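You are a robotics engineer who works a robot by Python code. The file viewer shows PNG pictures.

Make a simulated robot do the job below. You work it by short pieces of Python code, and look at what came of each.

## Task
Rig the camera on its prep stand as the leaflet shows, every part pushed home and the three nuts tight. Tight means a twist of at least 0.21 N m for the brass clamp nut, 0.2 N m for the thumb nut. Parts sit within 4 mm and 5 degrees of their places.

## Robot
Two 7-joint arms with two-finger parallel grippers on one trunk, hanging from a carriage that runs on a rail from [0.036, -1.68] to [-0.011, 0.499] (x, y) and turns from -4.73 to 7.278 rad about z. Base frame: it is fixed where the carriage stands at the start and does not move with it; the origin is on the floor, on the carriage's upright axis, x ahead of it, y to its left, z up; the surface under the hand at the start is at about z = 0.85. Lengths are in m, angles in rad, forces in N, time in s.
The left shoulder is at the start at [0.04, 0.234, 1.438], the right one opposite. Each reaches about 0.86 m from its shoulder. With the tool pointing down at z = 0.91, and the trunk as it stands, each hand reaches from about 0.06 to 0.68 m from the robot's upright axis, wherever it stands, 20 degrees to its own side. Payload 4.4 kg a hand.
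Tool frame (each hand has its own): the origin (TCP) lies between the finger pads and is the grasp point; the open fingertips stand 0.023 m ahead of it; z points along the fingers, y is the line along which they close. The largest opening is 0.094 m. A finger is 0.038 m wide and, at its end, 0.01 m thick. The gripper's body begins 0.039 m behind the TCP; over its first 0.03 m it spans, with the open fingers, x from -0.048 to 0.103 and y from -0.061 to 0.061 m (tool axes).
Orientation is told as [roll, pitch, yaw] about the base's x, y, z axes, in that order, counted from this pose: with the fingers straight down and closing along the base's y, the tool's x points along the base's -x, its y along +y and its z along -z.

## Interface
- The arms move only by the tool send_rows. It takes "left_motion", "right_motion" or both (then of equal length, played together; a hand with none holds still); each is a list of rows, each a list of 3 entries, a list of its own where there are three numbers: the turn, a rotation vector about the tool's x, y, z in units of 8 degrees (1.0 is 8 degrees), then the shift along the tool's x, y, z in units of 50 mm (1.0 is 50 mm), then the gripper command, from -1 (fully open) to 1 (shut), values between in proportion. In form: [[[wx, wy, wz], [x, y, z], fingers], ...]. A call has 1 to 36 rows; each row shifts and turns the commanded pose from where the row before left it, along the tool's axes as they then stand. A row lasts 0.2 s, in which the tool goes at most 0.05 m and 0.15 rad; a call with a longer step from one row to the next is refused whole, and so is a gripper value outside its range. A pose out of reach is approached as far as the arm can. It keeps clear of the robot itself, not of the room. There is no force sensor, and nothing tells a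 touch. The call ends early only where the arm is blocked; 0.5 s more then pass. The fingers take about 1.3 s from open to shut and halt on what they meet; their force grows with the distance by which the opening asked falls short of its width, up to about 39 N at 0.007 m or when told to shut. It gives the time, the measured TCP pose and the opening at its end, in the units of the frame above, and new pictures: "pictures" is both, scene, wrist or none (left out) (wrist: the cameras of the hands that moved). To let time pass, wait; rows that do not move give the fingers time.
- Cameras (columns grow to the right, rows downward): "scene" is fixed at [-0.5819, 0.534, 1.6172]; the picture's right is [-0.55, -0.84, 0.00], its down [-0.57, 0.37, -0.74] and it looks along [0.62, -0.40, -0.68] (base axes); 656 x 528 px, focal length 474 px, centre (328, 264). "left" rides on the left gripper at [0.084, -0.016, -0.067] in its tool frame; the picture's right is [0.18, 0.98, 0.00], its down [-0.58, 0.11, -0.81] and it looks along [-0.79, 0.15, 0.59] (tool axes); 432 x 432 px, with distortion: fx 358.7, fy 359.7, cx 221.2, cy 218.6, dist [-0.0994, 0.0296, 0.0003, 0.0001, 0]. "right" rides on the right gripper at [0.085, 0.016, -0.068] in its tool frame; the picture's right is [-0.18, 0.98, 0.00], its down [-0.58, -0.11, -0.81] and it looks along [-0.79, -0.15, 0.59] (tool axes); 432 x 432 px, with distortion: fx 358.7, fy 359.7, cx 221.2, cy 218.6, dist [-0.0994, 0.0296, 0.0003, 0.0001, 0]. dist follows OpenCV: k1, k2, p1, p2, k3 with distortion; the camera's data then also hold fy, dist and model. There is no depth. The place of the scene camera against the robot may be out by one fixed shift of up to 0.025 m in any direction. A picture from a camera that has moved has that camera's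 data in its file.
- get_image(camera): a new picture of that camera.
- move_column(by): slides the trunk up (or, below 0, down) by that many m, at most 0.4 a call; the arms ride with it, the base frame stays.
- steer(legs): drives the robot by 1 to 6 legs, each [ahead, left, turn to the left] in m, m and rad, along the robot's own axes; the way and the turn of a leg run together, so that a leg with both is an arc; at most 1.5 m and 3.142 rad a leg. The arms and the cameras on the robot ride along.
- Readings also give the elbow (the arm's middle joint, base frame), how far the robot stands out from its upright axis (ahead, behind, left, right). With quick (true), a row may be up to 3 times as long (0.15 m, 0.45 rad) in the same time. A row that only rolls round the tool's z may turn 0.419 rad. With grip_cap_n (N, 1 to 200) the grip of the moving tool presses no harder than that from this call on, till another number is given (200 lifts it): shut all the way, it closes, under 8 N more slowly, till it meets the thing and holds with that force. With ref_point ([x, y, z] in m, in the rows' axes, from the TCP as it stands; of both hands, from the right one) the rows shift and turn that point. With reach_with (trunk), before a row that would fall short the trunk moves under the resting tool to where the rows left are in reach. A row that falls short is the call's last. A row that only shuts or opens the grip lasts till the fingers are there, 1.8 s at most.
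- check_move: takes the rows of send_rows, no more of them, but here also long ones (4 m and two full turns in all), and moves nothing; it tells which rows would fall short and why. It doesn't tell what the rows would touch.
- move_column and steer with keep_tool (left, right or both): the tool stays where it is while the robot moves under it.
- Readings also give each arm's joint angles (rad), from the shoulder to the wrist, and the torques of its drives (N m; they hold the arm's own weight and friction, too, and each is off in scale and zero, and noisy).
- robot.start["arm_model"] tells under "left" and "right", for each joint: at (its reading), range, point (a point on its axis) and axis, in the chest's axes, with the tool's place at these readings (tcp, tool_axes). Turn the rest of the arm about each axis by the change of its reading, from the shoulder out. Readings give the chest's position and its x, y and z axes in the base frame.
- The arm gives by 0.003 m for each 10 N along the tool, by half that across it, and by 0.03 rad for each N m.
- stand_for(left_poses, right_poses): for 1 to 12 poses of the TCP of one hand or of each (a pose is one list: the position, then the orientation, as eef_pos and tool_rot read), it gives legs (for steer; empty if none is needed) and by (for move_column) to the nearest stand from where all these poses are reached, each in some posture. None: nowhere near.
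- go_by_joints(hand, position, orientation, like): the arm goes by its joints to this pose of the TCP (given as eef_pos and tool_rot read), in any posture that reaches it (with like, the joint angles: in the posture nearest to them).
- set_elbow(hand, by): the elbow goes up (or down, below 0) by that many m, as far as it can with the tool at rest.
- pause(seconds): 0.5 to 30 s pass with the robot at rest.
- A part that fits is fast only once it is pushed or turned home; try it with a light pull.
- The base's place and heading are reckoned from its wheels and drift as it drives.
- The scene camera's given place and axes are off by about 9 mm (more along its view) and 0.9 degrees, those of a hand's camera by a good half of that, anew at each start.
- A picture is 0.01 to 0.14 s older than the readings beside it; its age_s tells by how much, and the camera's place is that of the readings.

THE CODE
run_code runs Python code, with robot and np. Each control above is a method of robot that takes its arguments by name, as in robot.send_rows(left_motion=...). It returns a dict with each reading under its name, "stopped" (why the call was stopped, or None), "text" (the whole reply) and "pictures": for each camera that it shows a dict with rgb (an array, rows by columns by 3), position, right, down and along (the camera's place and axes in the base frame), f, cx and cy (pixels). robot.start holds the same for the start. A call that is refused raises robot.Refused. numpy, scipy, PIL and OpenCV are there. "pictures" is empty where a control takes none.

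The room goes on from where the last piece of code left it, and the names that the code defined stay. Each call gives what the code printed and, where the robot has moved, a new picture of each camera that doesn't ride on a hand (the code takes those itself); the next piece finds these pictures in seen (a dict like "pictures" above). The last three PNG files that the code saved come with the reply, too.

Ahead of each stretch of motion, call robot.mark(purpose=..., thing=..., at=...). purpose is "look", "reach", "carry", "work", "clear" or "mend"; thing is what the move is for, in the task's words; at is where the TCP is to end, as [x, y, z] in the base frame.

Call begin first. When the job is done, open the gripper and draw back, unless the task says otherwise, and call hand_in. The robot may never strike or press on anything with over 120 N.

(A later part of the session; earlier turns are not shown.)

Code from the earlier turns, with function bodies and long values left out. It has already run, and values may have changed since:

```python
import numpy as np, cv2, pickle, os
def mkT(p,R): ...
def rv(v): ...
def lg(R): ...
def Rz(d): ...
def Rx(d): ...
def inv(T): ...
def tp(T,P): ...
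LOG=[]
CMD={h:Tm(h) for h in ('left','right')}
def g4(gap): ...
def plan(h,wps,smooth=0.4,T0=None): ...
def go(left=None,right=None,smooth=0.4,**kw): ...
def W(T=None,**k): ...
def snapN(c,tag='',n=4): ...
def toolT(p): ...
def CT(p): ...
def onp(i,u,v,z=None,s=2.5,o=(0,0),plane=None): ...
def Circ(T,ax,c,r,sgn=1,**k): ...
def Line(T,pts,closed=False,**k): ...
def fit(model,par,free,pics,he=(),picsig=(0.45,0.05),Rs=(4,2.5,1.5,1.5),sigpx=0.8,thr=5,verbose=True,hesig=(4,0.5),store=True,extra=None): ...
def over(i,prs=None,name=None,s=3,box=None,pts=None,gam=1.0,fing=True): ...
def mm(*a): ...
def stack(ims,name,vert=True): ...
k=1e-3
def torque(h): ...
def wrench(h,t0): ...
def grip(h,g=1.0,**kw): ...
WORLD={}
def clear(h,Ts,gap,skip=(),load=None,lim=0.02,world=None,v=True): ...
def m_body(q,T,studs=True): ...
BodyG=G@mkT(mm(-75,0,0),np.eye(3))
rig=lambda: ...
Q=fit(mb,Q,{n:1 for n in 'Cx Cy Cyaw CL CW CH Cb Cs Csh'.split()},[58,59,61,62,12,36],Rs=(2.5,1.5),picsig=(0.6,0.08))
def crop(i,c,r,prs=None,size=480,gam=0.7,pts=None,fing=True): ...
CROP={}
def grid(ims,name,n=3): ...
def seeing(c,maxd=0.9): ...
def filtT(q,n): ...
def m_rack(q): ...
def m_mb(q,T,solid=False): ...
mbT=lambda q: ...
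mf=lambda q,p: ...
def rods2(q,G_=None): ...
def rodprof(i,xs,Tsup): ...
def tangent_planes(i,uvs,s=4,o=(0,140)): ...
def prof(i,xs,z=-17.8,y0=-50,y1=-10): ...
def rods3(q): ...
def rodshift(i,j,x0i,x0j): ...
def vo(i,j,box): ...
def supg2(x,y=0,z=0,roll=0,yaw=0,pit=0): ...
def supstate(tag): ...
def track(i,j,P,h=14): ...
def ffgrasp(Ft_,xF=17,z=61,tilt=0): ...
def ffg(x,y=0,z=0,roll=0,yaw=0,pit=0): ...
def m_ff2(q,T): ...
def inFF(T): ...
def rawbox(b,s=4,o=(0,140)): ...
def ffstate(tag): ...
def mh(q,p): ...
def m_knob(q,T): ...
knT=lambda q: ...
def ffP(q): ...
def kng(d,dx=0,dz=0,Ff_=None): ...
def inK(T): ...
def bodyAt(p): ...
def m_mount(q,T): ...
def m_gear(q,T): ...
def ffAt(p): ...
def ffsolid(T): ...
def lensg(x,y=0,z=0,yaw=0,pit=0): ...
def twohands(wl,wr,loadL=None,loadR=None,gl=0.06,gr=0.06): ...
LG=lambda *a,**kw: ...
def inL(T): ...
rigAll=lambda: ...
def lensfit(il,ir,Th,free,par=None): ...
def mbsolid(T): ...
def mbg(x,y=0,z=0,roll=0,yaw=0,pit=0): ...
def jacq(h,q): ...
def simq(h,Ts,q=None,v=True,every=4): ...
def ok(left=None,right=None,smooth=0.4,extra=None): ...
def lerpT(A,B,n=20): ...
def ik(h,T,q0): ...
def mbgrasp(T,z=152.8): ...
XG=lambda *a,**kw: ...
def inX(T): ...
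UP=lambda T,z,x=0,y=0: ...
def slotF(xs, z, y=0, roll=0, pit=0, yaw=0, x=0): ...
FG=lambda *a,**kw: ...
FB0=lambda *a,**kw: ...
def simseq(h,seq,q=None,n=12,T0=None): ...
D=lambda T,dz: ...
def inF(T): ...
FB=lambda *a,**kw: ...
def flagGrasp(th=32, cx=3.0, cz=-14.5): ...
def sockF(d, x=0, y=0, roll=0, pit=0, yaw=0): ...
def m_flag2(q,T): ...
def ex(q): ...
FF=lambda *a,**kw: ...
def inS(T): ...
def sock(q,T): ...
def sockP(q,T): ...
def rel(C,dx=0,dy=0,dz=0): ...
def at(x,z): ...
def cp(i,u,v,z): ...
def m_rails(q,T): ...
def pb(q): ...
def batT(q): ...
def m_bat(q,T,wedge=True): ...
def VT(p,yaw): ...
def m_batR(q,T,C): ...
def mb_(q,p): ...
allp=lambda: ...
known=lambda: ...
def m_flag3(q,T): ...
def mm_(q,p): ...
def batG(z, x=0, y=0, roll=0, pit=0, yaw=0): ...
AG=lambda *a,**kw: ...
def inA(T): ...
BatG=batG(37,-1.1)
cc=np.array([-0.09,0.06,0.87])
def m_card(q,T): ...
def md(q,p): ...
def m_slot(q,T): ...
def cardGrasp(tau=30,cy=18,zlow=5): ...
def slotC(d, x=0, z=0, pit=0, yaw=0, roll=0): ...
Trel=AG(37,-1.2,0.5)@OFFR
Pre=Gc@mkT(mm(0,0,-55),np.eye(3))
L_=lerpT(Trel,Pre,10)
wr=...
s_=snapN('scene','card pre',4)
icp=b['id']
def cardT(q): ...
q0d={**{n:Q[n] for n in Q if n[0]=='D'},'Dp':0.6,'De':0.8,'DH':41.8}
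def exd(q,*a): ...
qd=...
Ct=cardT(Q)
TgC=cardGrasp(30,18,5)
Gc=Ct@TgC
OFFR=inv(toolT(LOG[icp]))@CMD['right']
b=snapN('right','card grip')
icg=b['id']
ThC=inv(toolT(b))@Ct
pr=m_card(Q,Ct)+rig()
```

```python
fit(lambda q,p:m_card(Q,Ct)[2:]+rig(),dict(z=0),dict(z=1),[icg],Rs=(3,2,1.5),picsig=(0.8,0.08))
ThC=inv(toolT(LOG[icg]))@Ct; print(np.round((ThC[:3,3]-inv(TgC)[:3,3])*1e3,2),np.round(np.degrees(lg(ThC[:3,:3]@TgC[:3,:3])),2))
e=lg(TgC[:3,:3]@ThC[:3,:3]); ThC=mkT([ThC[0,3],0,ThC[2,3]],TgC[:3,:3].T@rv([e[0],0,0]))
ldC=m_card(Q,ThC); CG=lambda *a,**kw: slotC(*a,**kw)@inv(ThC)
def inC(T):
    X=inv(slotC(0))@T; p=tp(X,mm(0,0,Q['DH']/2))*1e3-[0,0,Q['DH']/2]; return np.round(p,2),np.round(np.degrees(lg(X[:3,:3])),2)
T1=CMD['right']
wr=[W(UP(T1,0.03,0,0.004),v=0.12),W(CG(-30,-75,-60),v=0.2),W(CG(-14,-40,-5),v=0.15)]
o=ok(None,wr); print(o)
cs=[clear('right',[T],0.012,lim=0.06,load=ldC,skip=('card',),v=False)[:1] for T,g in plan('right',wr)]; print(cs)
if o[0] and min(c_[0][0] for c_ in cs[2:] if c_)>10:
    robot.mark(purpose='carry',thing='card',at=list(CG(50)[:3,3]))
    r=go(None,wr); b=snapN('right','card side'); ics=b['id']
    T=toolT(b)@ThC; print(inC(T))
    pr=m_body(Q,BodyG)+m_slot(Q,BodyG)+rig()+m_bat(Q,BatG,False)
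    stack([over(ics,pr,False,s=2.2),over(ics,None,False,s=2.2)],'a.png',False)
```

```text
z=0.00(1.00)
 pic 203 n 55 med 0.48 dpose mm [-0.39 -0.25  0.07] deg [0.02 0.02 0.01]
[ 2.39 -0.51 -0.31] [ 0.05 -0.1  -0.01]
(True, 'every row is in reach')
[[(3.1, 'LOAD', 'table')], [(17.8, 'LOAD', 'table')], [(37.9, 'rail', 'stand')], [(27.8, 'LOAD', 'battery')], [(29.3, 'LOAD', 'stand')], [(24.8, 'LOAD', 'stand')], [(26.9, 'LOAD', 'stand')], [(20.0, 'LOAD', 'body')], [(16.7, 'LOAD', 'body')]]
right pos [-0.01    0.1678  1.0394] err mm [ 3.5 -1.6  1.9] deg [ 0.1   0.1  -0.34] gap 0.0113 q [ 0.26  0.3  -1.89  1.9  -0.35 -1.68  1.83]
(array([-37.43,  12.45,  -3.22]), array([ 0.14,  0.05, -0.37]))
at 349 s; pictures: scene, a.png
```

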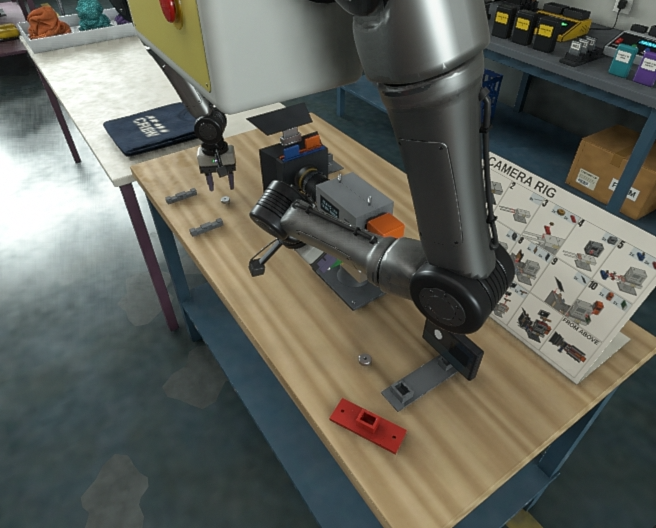

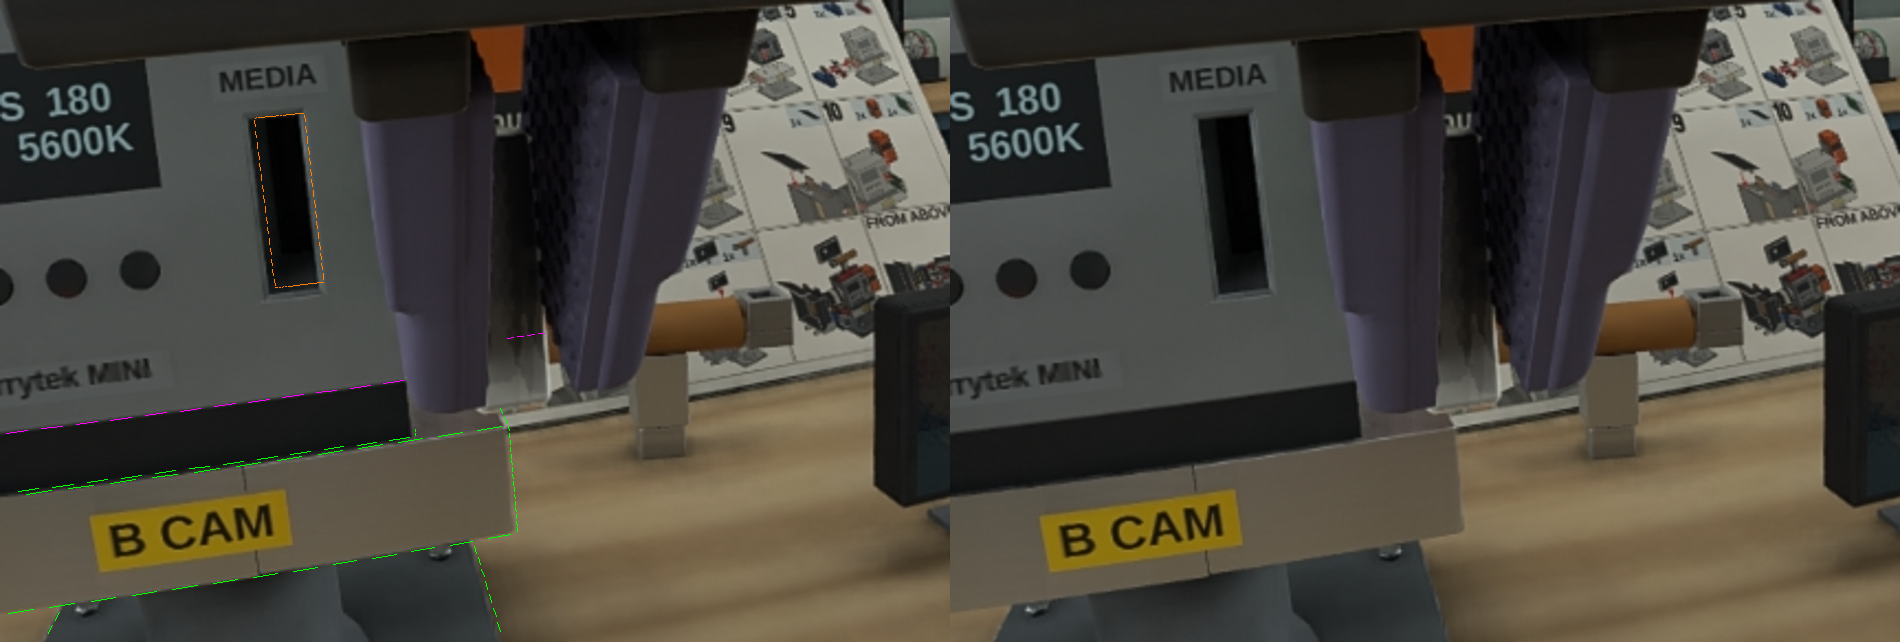

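```python
fit(lambda q,p:m_body(Q,BodyG)+rig(),dict(z=0),dict(z=1),[ics],Rs=(3,2,1.5),picsig=(0.8,0.06))
I=crop(ics,tp(BodyG,mm(Q['Sx'],48,Q['Sz'])),0.03,None,size=960,gam=0.5); s_,o_=CROP[ics]
I2=crop(ics,tp(BodyG,mm(Q['Sx'],48,Q['Sz'])),0.03,m_slot(Q,BodyG),size=960,gam=0.5); stack([I,I2],'a.png',False)
def onface(i,u,v,s,o,y=48):
    C=CT(LOG[i])[:3,3]; P=onp(i,u,v,z=0.5,s=s,o=o); a=tp(inv(BodyG),C)*1e3; b_=tp(inv(BodyG),P)*1e3; t=(y-a[1])/(b_[1]-a[1]); return np.round(a+(b_-a)*t,2)
print([onface(ics,u,v,2.2,(0,0)) for u,v in [(140,270),(66,278),(161,187),(92,516),(286,490),(292,545),(98,573)]])
```

```text
z=0.00(1.00)
 pic 204 n 68 med 0.19 dpose mm [-1.12  0.45  0.13] deg [ 0.    0.01 -0.01]
[array([-16.76,  48.  , 128.59]), array([  0.79,  48.  , 128.26]), array([-23.86,  48.  , 147.8 ]), array([ 2.25, 48.  , 70.69]), array([-45.52,  48.  ,  71.84]), array([-45.36,  48.  ,  57.78]), array([ 2.89, 48.  , 56.39])]
at 349 s; pictures: a.png
```

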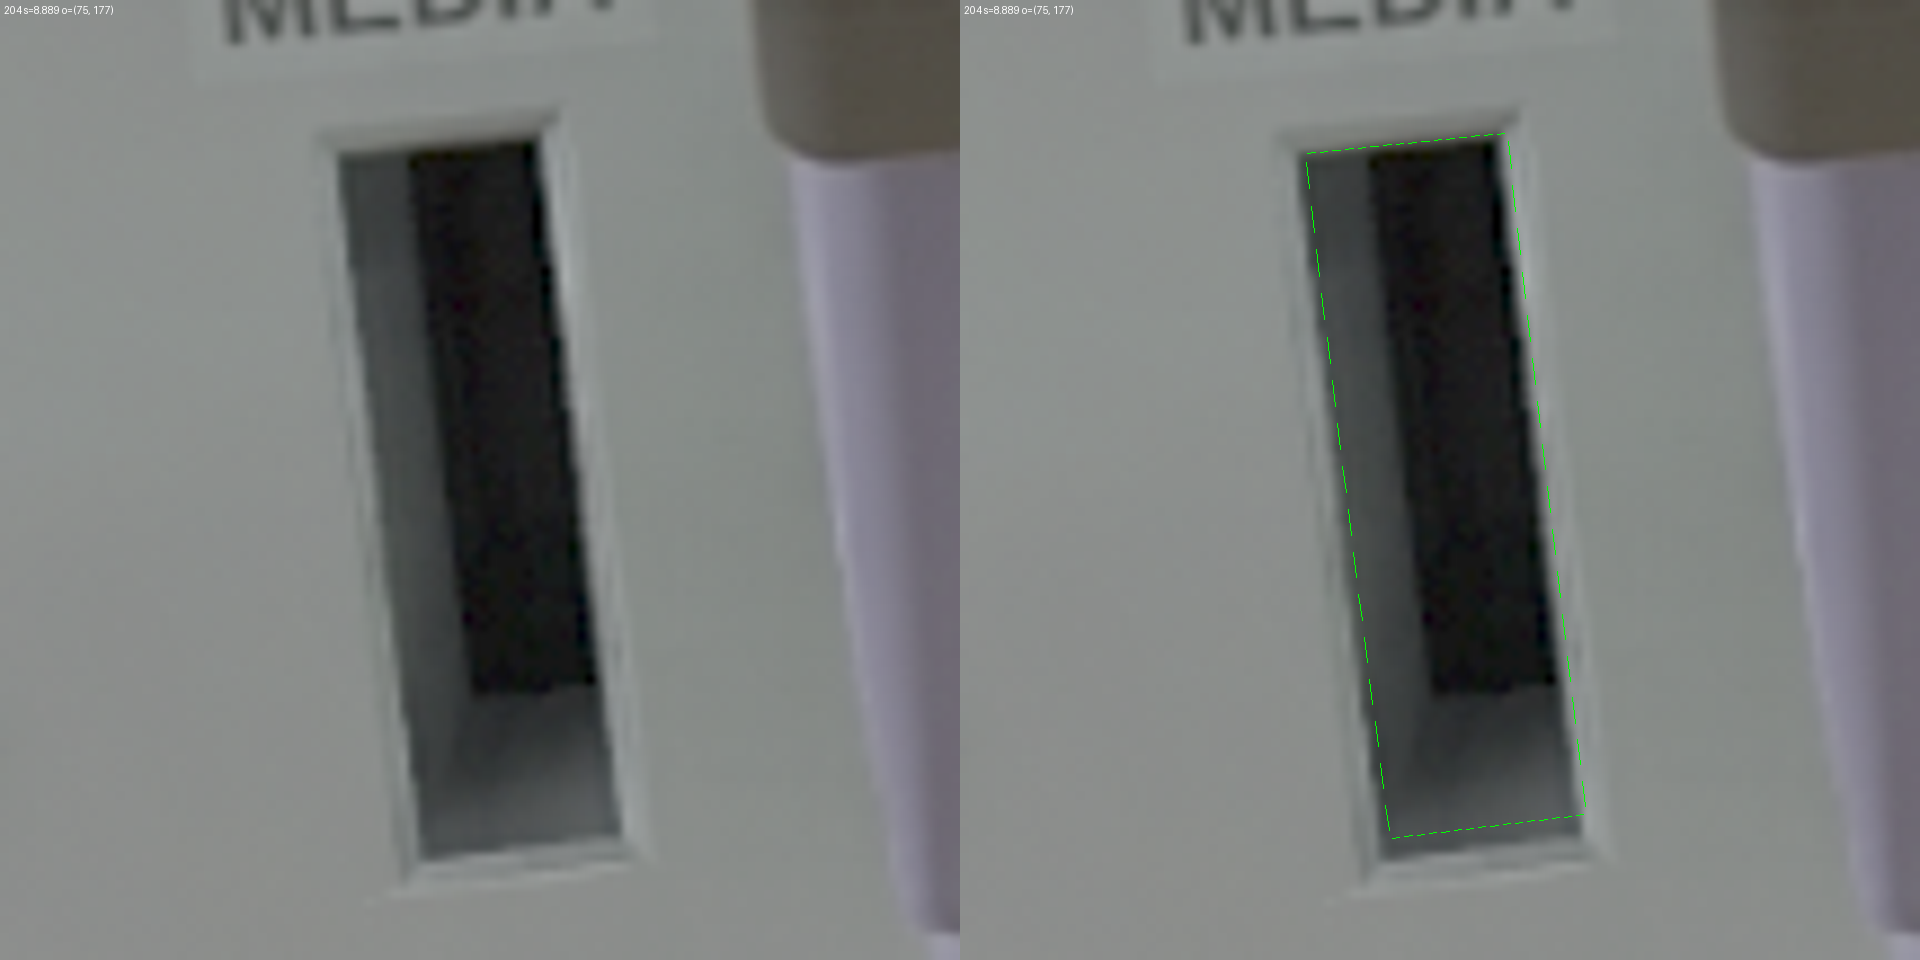

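```python
P=[onface(ics,u,v,2.2,(0,140)) for u,v in [(140,270),(66,278),(161,187),(92,516),(286,490),(292,545),(98,573)]]; print(P)
def m_face(q,T):
    y=48*k
    o=[Circ(T,'y',[q['b%dx'%i]*k,y,q['bz']*k],q['br']*k,1) for i in(1,2)]
    o.append(Line(T,[[(q['scx']+45)*k,y,q['scz']*k],[q['scx']*k,y,q['scz']*k],[q['scx']*k,y,(q['scz']+28)*k]]))
    o.append(Line(T,[[q['lx0']*k,q['ly']*k,q['lz0']*k],[q['lx1']*k,q['ly']*k,q['lz0']*k],[q['lx1']*k,q['ly']*k,q['lz1']*k],[q['lx0']*k,q['ly']*k,q['lz1']*k]],closed=True))
    return o
def m_slot(q,T): 
    y=(Q['CW']/2-1.5)*k; return [Line(T,[[ (q['Sx']+sx*q['Sw']/2)*k,y,(q['Sz']+sz*q['Sh']/2)*k] for sx,sz in((1,1),(-1,1),(-1,-1),(1,-1))],closed=True)]
qf=dict(b1x=P[0][0],b2x=P[1][0],bz=P[0][2],br=4.8,scx=P[2][0],scz=P[2][2],ly=50,lx0=P[3][0],lx1=P[4][0],lz0=P[5][2]+0.8,lz1=P[4][2]+0.6,Sx=-44.2,Sz=66,Sw=12.3,Sh=44)
fr={n:2 for n in qf if n!='ly'}
qf=fit(lambda q,p:m_face(q,BodyG)+m_slot(q,BodyG),qf,fr,[ics],Rs=(3,2,1.5),picsig=(0.01,0.001),store=False)
for n in ('Sx','Sz','Sw','Sh'): Q[n]=qf[n]
print(inC(toolT(LOG[ics])@ThC))
over(ics,m_face(qf,BodyG)+m_slot(qf,BodyG),'a.png',s=4,box=(0,140,250,432),gam=0.6)
```

```text
[array([-7.08, 48.  , 53.92]), array([11.1 , 48.  , 54.05]), array([-15.01,  48.  ,  73.99]), array([15.1 , 48.  , -9.46]), array([-35.33,  48.  ,  -9.78]), array([-34.79,  48.  , -25.94]), array([ 16.39,  48.  , -25.82])]
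b1x=-6.00(0.17) b2x=12.03(0.17) bz=53.93(0.12) br=4.96(0.08) scx=-14.03(0.12) scz=74.01(0.12) lx0=16.13(0.18) lx1=-34.13(0.19) lz0=-24.37(0.13) lz1=-8.29(0.13) Sx=-42.97(0.08) Sz=65.86(0.14) Sw=12.64(0.16) Sh=44.83(0.28)
 pic 204 n 253 med 0.06 dpose mm [-0. -0. -0.] deg [ 0.  0. -0.]
(array([-40.3 ,  12.93,  -2.19]), array([ 0.14,  0.06, -0.38]))
at 349 s; pictures: a.png
```

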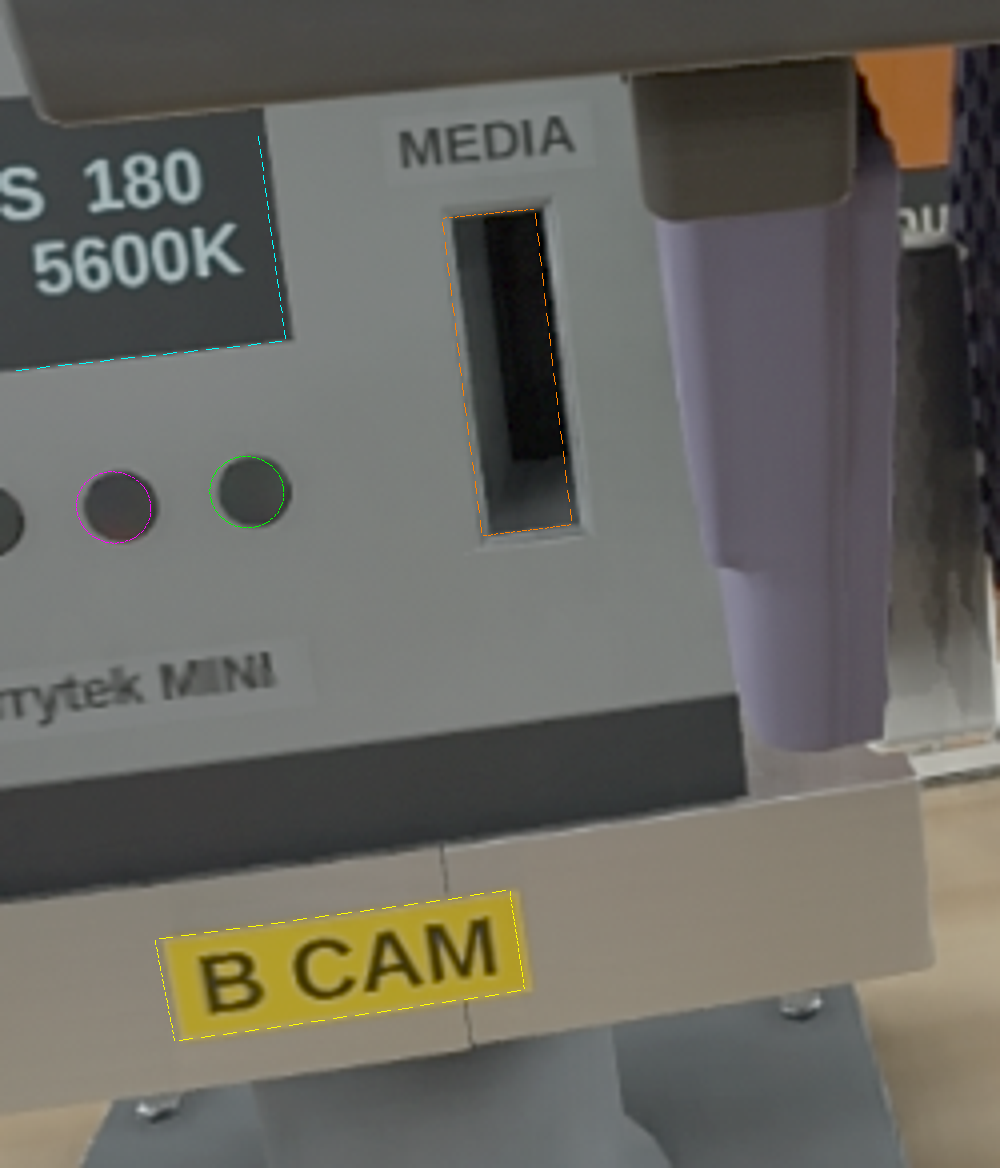

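```python
face=m_face(qf,BodyG)
fit(lambda q,p:face+m_slot(Q,BodyG),dict(z=0),dict(z=1),[ics],Rs=(3,2,1.5),picsig=(0.8,0.05))
print(inC(toolT(LOG[ics])@ThC))
OFFR=inv(toolT(LOG[ics]))@CMD['right']
r=go(None,[W(CG(-8,-6,0)@OFFR,v=0.08),W(CG(-4)@OFFR,v=0.03)])
b=snapN('right','card stage'); i2=b['id']; print('raw',inC(toolT(b)@ThC))
fit(lambda q,p:face,dict(z=0),dict(z=1),[i2],Rs=(4,3,2,1.5),picsig=(1.0,0.05))
print(inC(toolT(LOG[i2])@ThC))
over(i2,face+m_slot(Q,BodyG)+m_card(Q,toolT(LOG[i2])@ThC)[2:],'a.png',s=3,gam=0.6)
```

```text
z=0.00(1.00)
 pic 204 n 253 med 0.06 dpose mm [-0.01  0.    0.01] deg [0.   0.01 0.  ]
(array([-39.18,  12.45,  -2.31]), array([ 0.14,  0.06, -0.37]))
right pos [0.0263 0.1587 1.0407] err mm [ 0.9 -3.1  1.1] deg [ 0.07 -0.14 -0.31] gap 0.0113 q [ 0.26  0.21 -1.86  1.83 -0.32 -1.68  1.81]
raw (array([-1.93,  2.53, -0.77]), array([-0.12, -0.27,  0.1 ]))
z=0.00(1.00)
 pic 205 n 192 med 0.08 dpose mm [ 0.97 -0.06  0.04] deg [ 0.   -0.01  0.01]
(array([-0.96,  2.44, -0.73]), array([-0.12, -0.27,  0.11]))
at 351 s; pictures: scene, a.png
```

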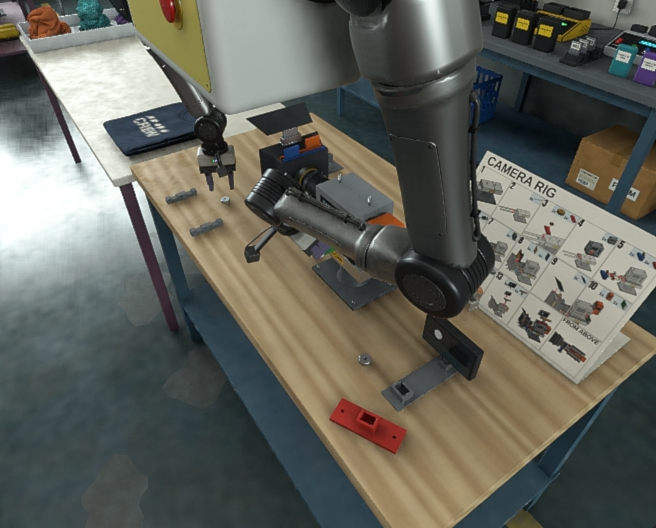

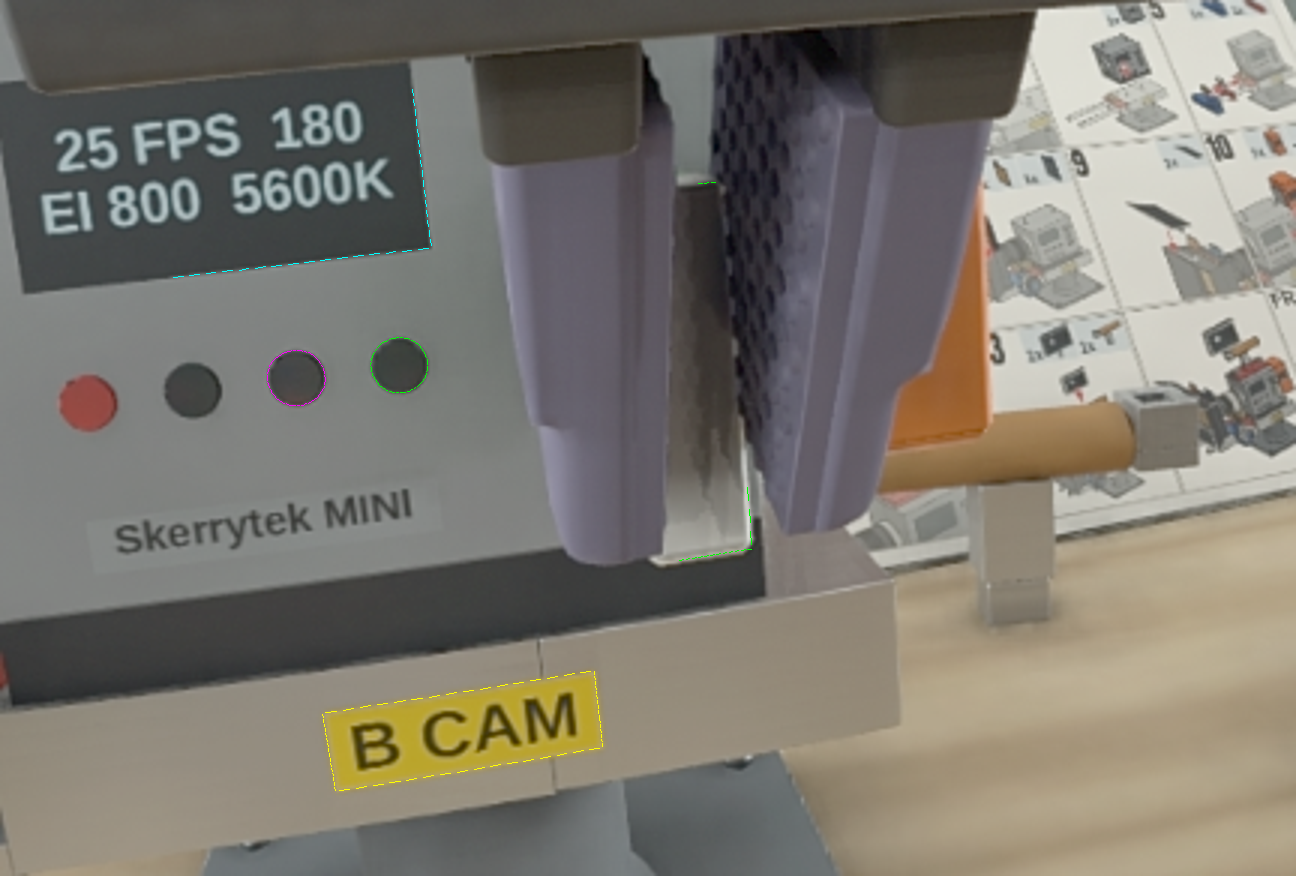

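```python
OFFR=inv(toolT(LOG[i2]))@CMD['right']; t0R=torque('right')
r=go(None,[W(CG(-1.5,0,0)@OFFR,v=0.02),W(CG(7)@OFFR,v=0.02)],smooth=0.2)
b=snapN('right','card dip',2); fit(lambda q,p:face,dict(z=0),dict(z=1),[b['id']],Rs=(4,3,2,1.5),picsig=(1.0,0.05)); c_=inC(toolT(b)@ThC); w_=wrench('right',t0R); print(c_,w_)
if c_[0][1]<-4.8:
    r=go(None,[W(CG(44)@OFFR,v=0.05)])
    b=snapN('right','card in',2); fit(lambda q,p:face,dict(z=0),dict(z=1),[b['id']],Rs=(4,3,2,1.5),picsig=(1.0,0.05)); print(inC(toolT(b)@ThC),wrench('right',t0R))
over(b['id'],face+m_slot(Q,BodyG)+m_card(Q,toolT(b)@ThC)[2:],'a.png',s=2.5,gam=0.6)
```

```text
right pos [0.0275 0.1501 1.042 ] err mm [ 0.8 -2.2  1.5] deg [-0.    0.28 -0.03] gap 0.0113 q [ 0.27  0.21 -1.85  1.83 -0.3  -1.69  1.79]
z=0.00(1.00)
 pic 206 n 192 med 0.08 dpose mm [1.   0.76 0.08] deg [ 0.   -0.01  0.01]
(array([-0.09, -5.28,  0.34]), array([-0.05,  0.45,  0.2 ])) [-1.11 -0.02  0.46 -0.16 -0.05  0.12]
right pos [0.0299 0.114  1.0418] err mm [ 2.4 -1.3  1.3] deg [-0.34  0.17 -0.32] gap 0.0113 q [ 0.32  0.21 -1.81  1.81 -0.25 -1.65  1.76]
z=0.00(1.00)
 pic 207 n 146 med 0.08 dpose mm [ 0.49  0.22 -0.23] deg [-0. -0.  0.]
(array([  0.21, -42.27,  -0.05]), array([-0.38,  0.37, -0.  ])) [ 1.44 -6.13 -4.58  0.69  0.16  0.02]
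at 354 s; pictures: scene, a.png
```

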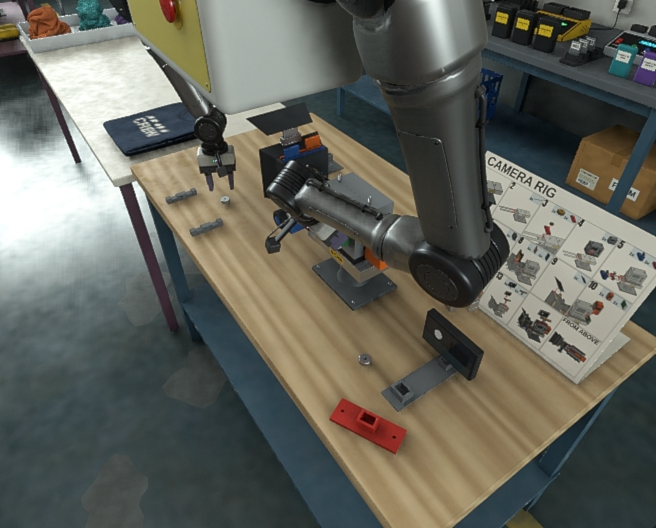

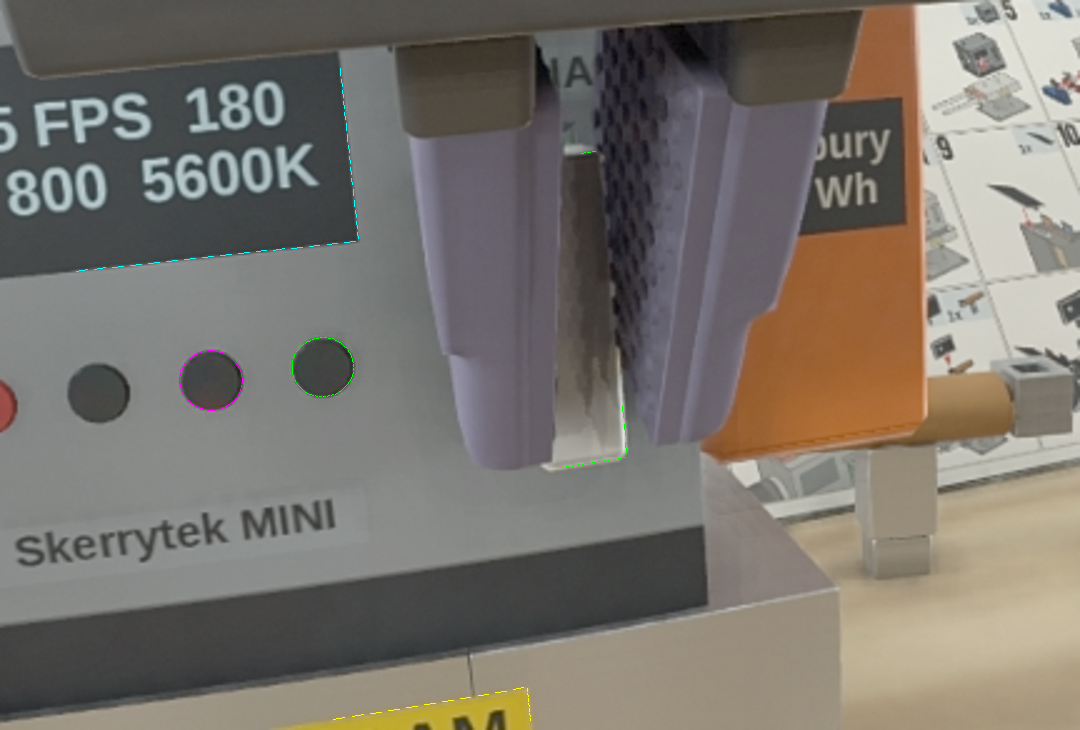

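```python
t0R=torque('right')
robot.mark(purpose='work',thing='card',at=list(CG(49)[:3,3]))
r=go(None,[W(CG(54.5,0,0,pit=0.4)@OFFR,v=0.02)],smooth=0.2)
def cardstate(tag):
    b=snapN('right',tag,3); fit(lambda q,p:face,dict(z=0),dict(z=1),[b['id']],Rs=(4,3,2,1.5),picsig=(1.2,0.05),verbose=False); print(tag,inC(toolT(b)@ThC),wrench('right',t0R)); return b
b=cardstate('card push')
over(b['id'],face+m_card(Q,toolT(b)@ThC)[2:],'a.png',s=2.5,gam=0.6)
```

```text
right pos [0.0292 0.1068 1.0415] err mm [1.4 2.1 0.4] deg [ 0.01 -0.06 -0.17] gap 0.0113 q [ 0.34  0.21 -1.8   1.82 -0.22 -1.64  1.76]
card push (array([  0.32, -49.11,  -0.61]), array([0.4 , 0.14, 0.05])) [-1.87 -5.86  5.17 -0.09 -0.26  0.11]
at 355 s; pictures: scene, a.png
```

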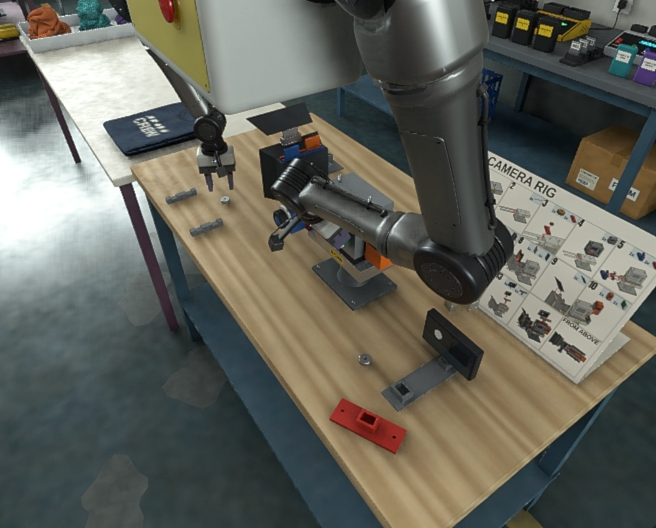

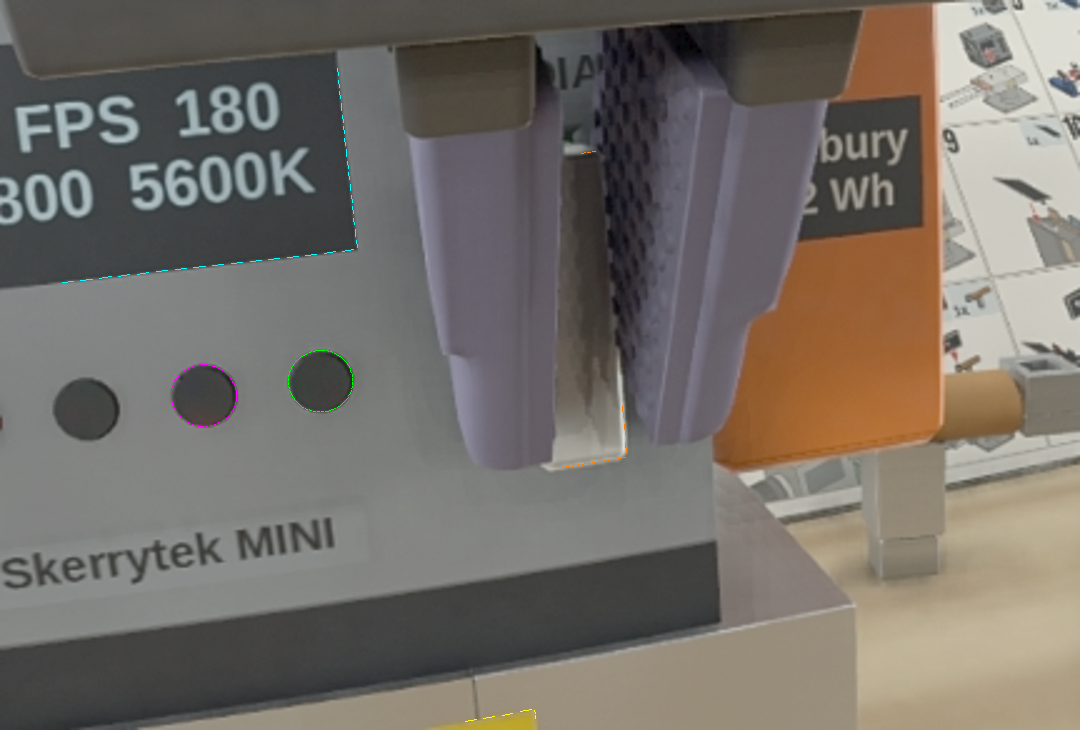

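```python
r=go(None,[W(CG(56.5,0,0,pit=0.5)@OFFR,v=0.015)],smooth=0.2); b1=cardstate('push2')
r=go(None,[W(CG(46.5,0,0,pit=0)@OFFR,v=0.02)],smooth=0.2); b2=cardstate('pull')
```

```text
right pos [0.0293 0.1067 1.0417] err mm [1.5 4.  0.5] deg [-0.15 -0.07 -0.29] gap 0.0113 q [ 0.35  0.21 -1.8   1.82 -0.22 -1.64  1.76]
push2 (array([  0.33, -48.95,  -0.44]), array([0.34, 0.14, 0.01])) [  0.41 -10.05   2.33  -0.01  -0.26   0.07]
right pos [0.0286 0.1113 1.0423] err mm [ 1.  -1.5  1.8] deg [-0.34  0.03 -0.34] gap 0.0113 q [ 0.33  0.21 -1.81  1.81 -0.24 -1.64  1.77]
pull (array([  0.12, -45.89,  -0.09]), array([-0.33,  0.29, -0.09])) [-4.    6.11  2.58 -0.54 -0.42  0.02]
at 356 s; pictures: scene
```

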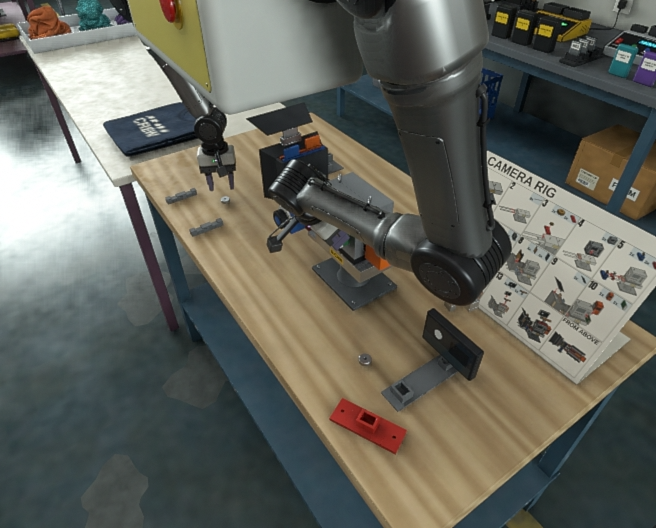

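```python
crop(ics,tp(BodyG,mm(-44.71,48,66.77)),0.03,None,size=960,gam=0.5); print(CROP[ics])
def ray(i,u,v,s,o):
    C=CT(LOG[i])[:3,3]; P=onp(i,u,v,z=0.5,s=s,o=o); return tp(inv(BodyG),C)*1e3,tp(inv(BodyG),P)*1e3
S_,O_=8.889,(75,177)
for u,v in [(472,695),(535,691),(595,686)]:
    a_,b_=ray(ics,u,v,S_,O_); t=(Q['Sz']-Q['Sh']/2-a_[2])/(b_[2]-a_[2]); print('floor',np.round(a_+(b_-a_)*t,1))
for u,v in [(470,690),(440,430),(410,165)]:
    a_,b_=ray(ics,u,v,S_,O_); t=(Q['Sx']+Q['Sw']/2-a_[0])/(b_[0]-a_[0]); print('wall',np.round(a_+(b_-a_)*t,1))
for i in (b1['id'],b2['id']):
    X=inv(BodyG)@toolT(LOG[i]); print('finger corner',np.round(tp(X,mm(-19,6,23))*1e3,1))
print('cap end in tool',np.round(tp(ThC,mm(0,Q['DL'],21))*1e3,1))
stack([over(i,None,False,s=9,box=(205,170,265,230),gam=0.45,fing=False) for i in (207,b1['id'],b2['id'])],'a.png',False)
```

```text
(8.88888888888889, (77, 177))
floor [-36.6  -2.1  43.4]
floor [-41.5  -0.8  43.4]
floor [-46.2  -0.   43.4]
wall [-36.7  -0.2  44.3]
wall [-36.7  -1.8  64.5]
wall [-36.7  -3.   84.9]
finger corner [-36.6  49.6  69.6]
finger corner [-36.8  52.7  69.4]
cap end in tool [ 0.6  0.  16.4]
at 356 s; pictures: a.png
```

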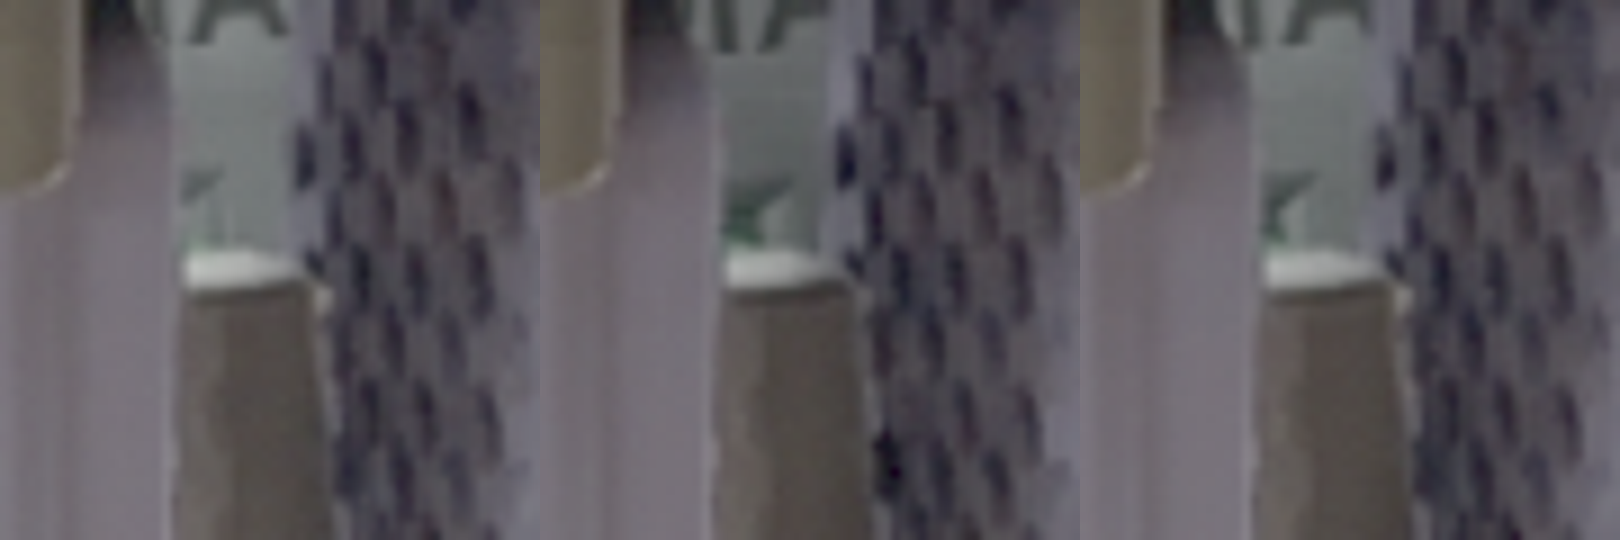

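```python
Cw=toolT(LOG[b2['id']])@ThC
robot.mark(purpose='work',thing='card',at=list(CG(45)[:3,3]))
C2=CMD['right'].copy()
r=go(None,[W(rel(C2,0,0,-0.5),g=g4(0.018),t=0.4),W(rel(C2,0,4,-0.5),v=0.03)],smooth=0.2); r=grip('right',1.0)
b=snapN('right','card regrip',3); fit(lambda q,p:face,dict(z=0),dict(z=1),[b['id']],Rs=(4,3,2,1.5),picsig=(1.2,0.05),verbose=False)
ThC2=inv(toolT(b))@Cw; print('shift in hand',np.round(tp(inv(ThC)@ThC2,np.zeros(3))*1e3,2))
def m2(q,p): return face+m_card(Q,p['Tt']@ThC2@mkT(mm(0,q['dy'],q['dz']),np.eye(3)))[2:]
over(b['id'],face+m_card(Q,toolT(b)@ThC2)[2:],'a.png',s=2.5,gam=0.6)
t0R=torque('right')
r=go(None,[W(rel(C2,0,-6,-1),v=0.02)],smooth=0.2)
ThC_old=ThC; ThC=ThC2; b3=cardstate('push3')
X=inv(BodyG)@toolT(b3); print('finger corner',np.round(tp(X,mm(-19,6,23))*1e3,1))
over(b3['id'],face+m_card(Q,toolT(b3)@ThC2)[2:],'b.png',s=2.5,gam=0.6)
```

```text
right pos [0.0293 0.1144 1.0429] err mm [ 1.8 -2.4  2.9] deg [ 0.13 -0.21 -0.09] gap 0.0186 q [ 0.32  0.22 -1.81  1.82 -0.24 -1.64  1.77]
right gap 0.0114
shift in hand [ 0.23 -4.62 -0.12]
right pos [0.0289 0.1117 1.0418] err mm [1.2 4.9 2.3] deg [ 0.13 -0.21 -0.09] gap 0.0114 q [ 0.33  0.22 -1.8   1.82 -0.24 -1.64  1.76]
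push3 (array([  0.54, -49.05,  -0.06]), array([-0.35,  0.28, -0.1 ])) [ -2.2  -11.01  -4.43   0.31  -0.65   0.37]
finger corner [-36.8  54.   69.9]
at 360 s; pictures: scene, a.png, b.png
```

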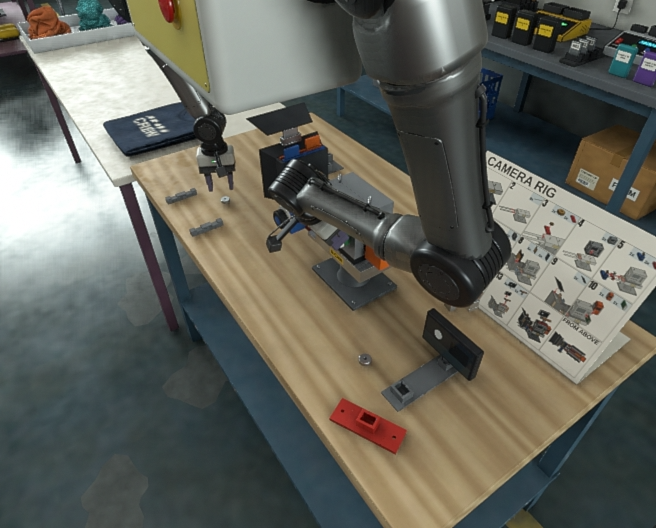

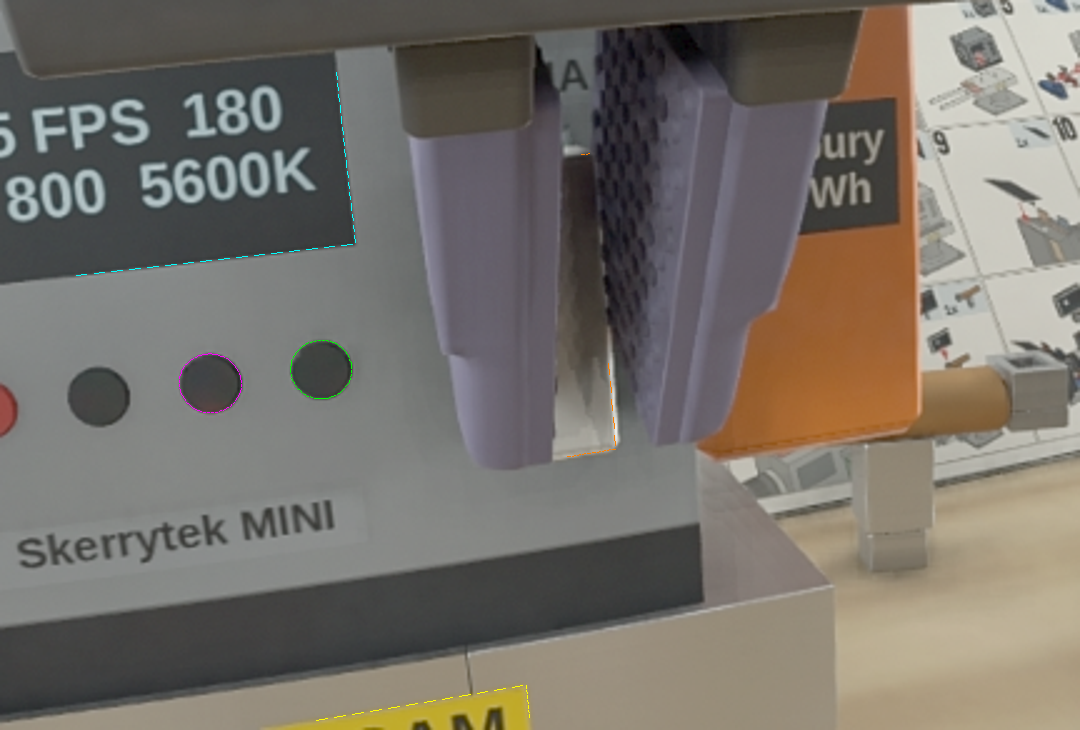

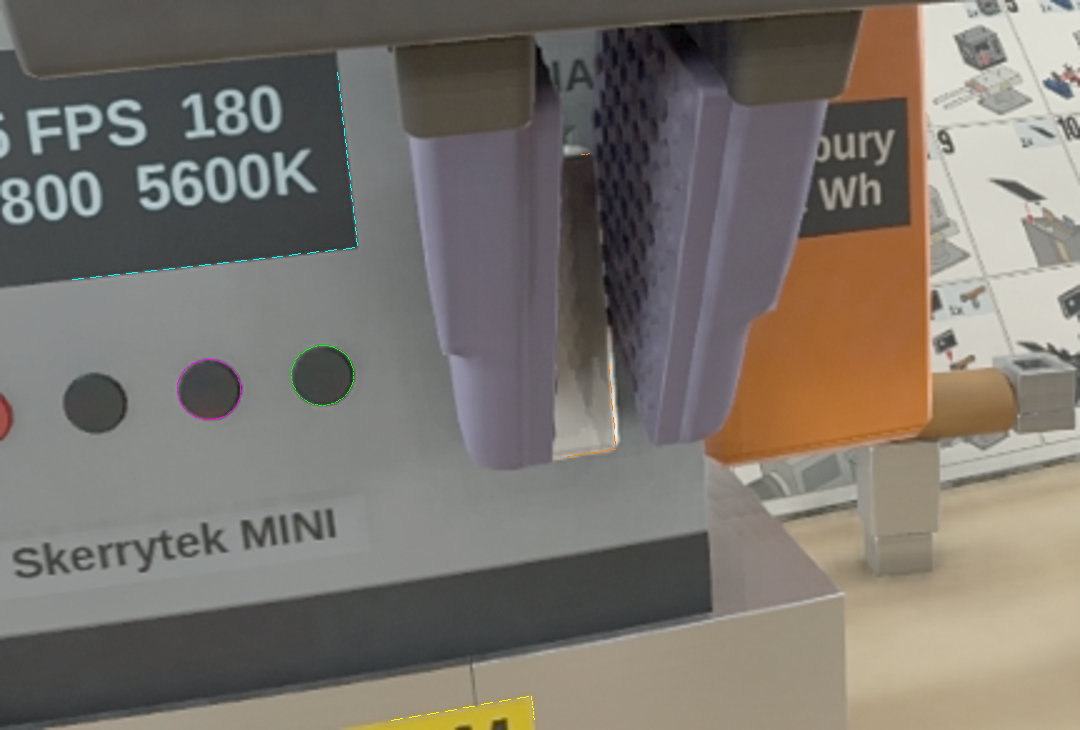

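```python
CardG=slotC(49); WORLD['card']=m_card(Q,CardG)
cpl=np.array([-0.25,0.23,0.855])
I=crop(187,cpl,0.085,None,size=900,gam=0.8); I.save('a.png'); print(CROP[187]); print(seeing(cpl,0.8))
J=over(6,None,False,s=14,box=(80,360,150,420),gam=1,fing=False); J.save('b.png')
```

```text
(9.574468085106384, (316, 372))
[(5, 0.68), (56, 0.71), (58, 0.78), (61, 0.74), (65, 0.73), (67, 0.73)]
at 360 s; pictures: a.png, b.png
```

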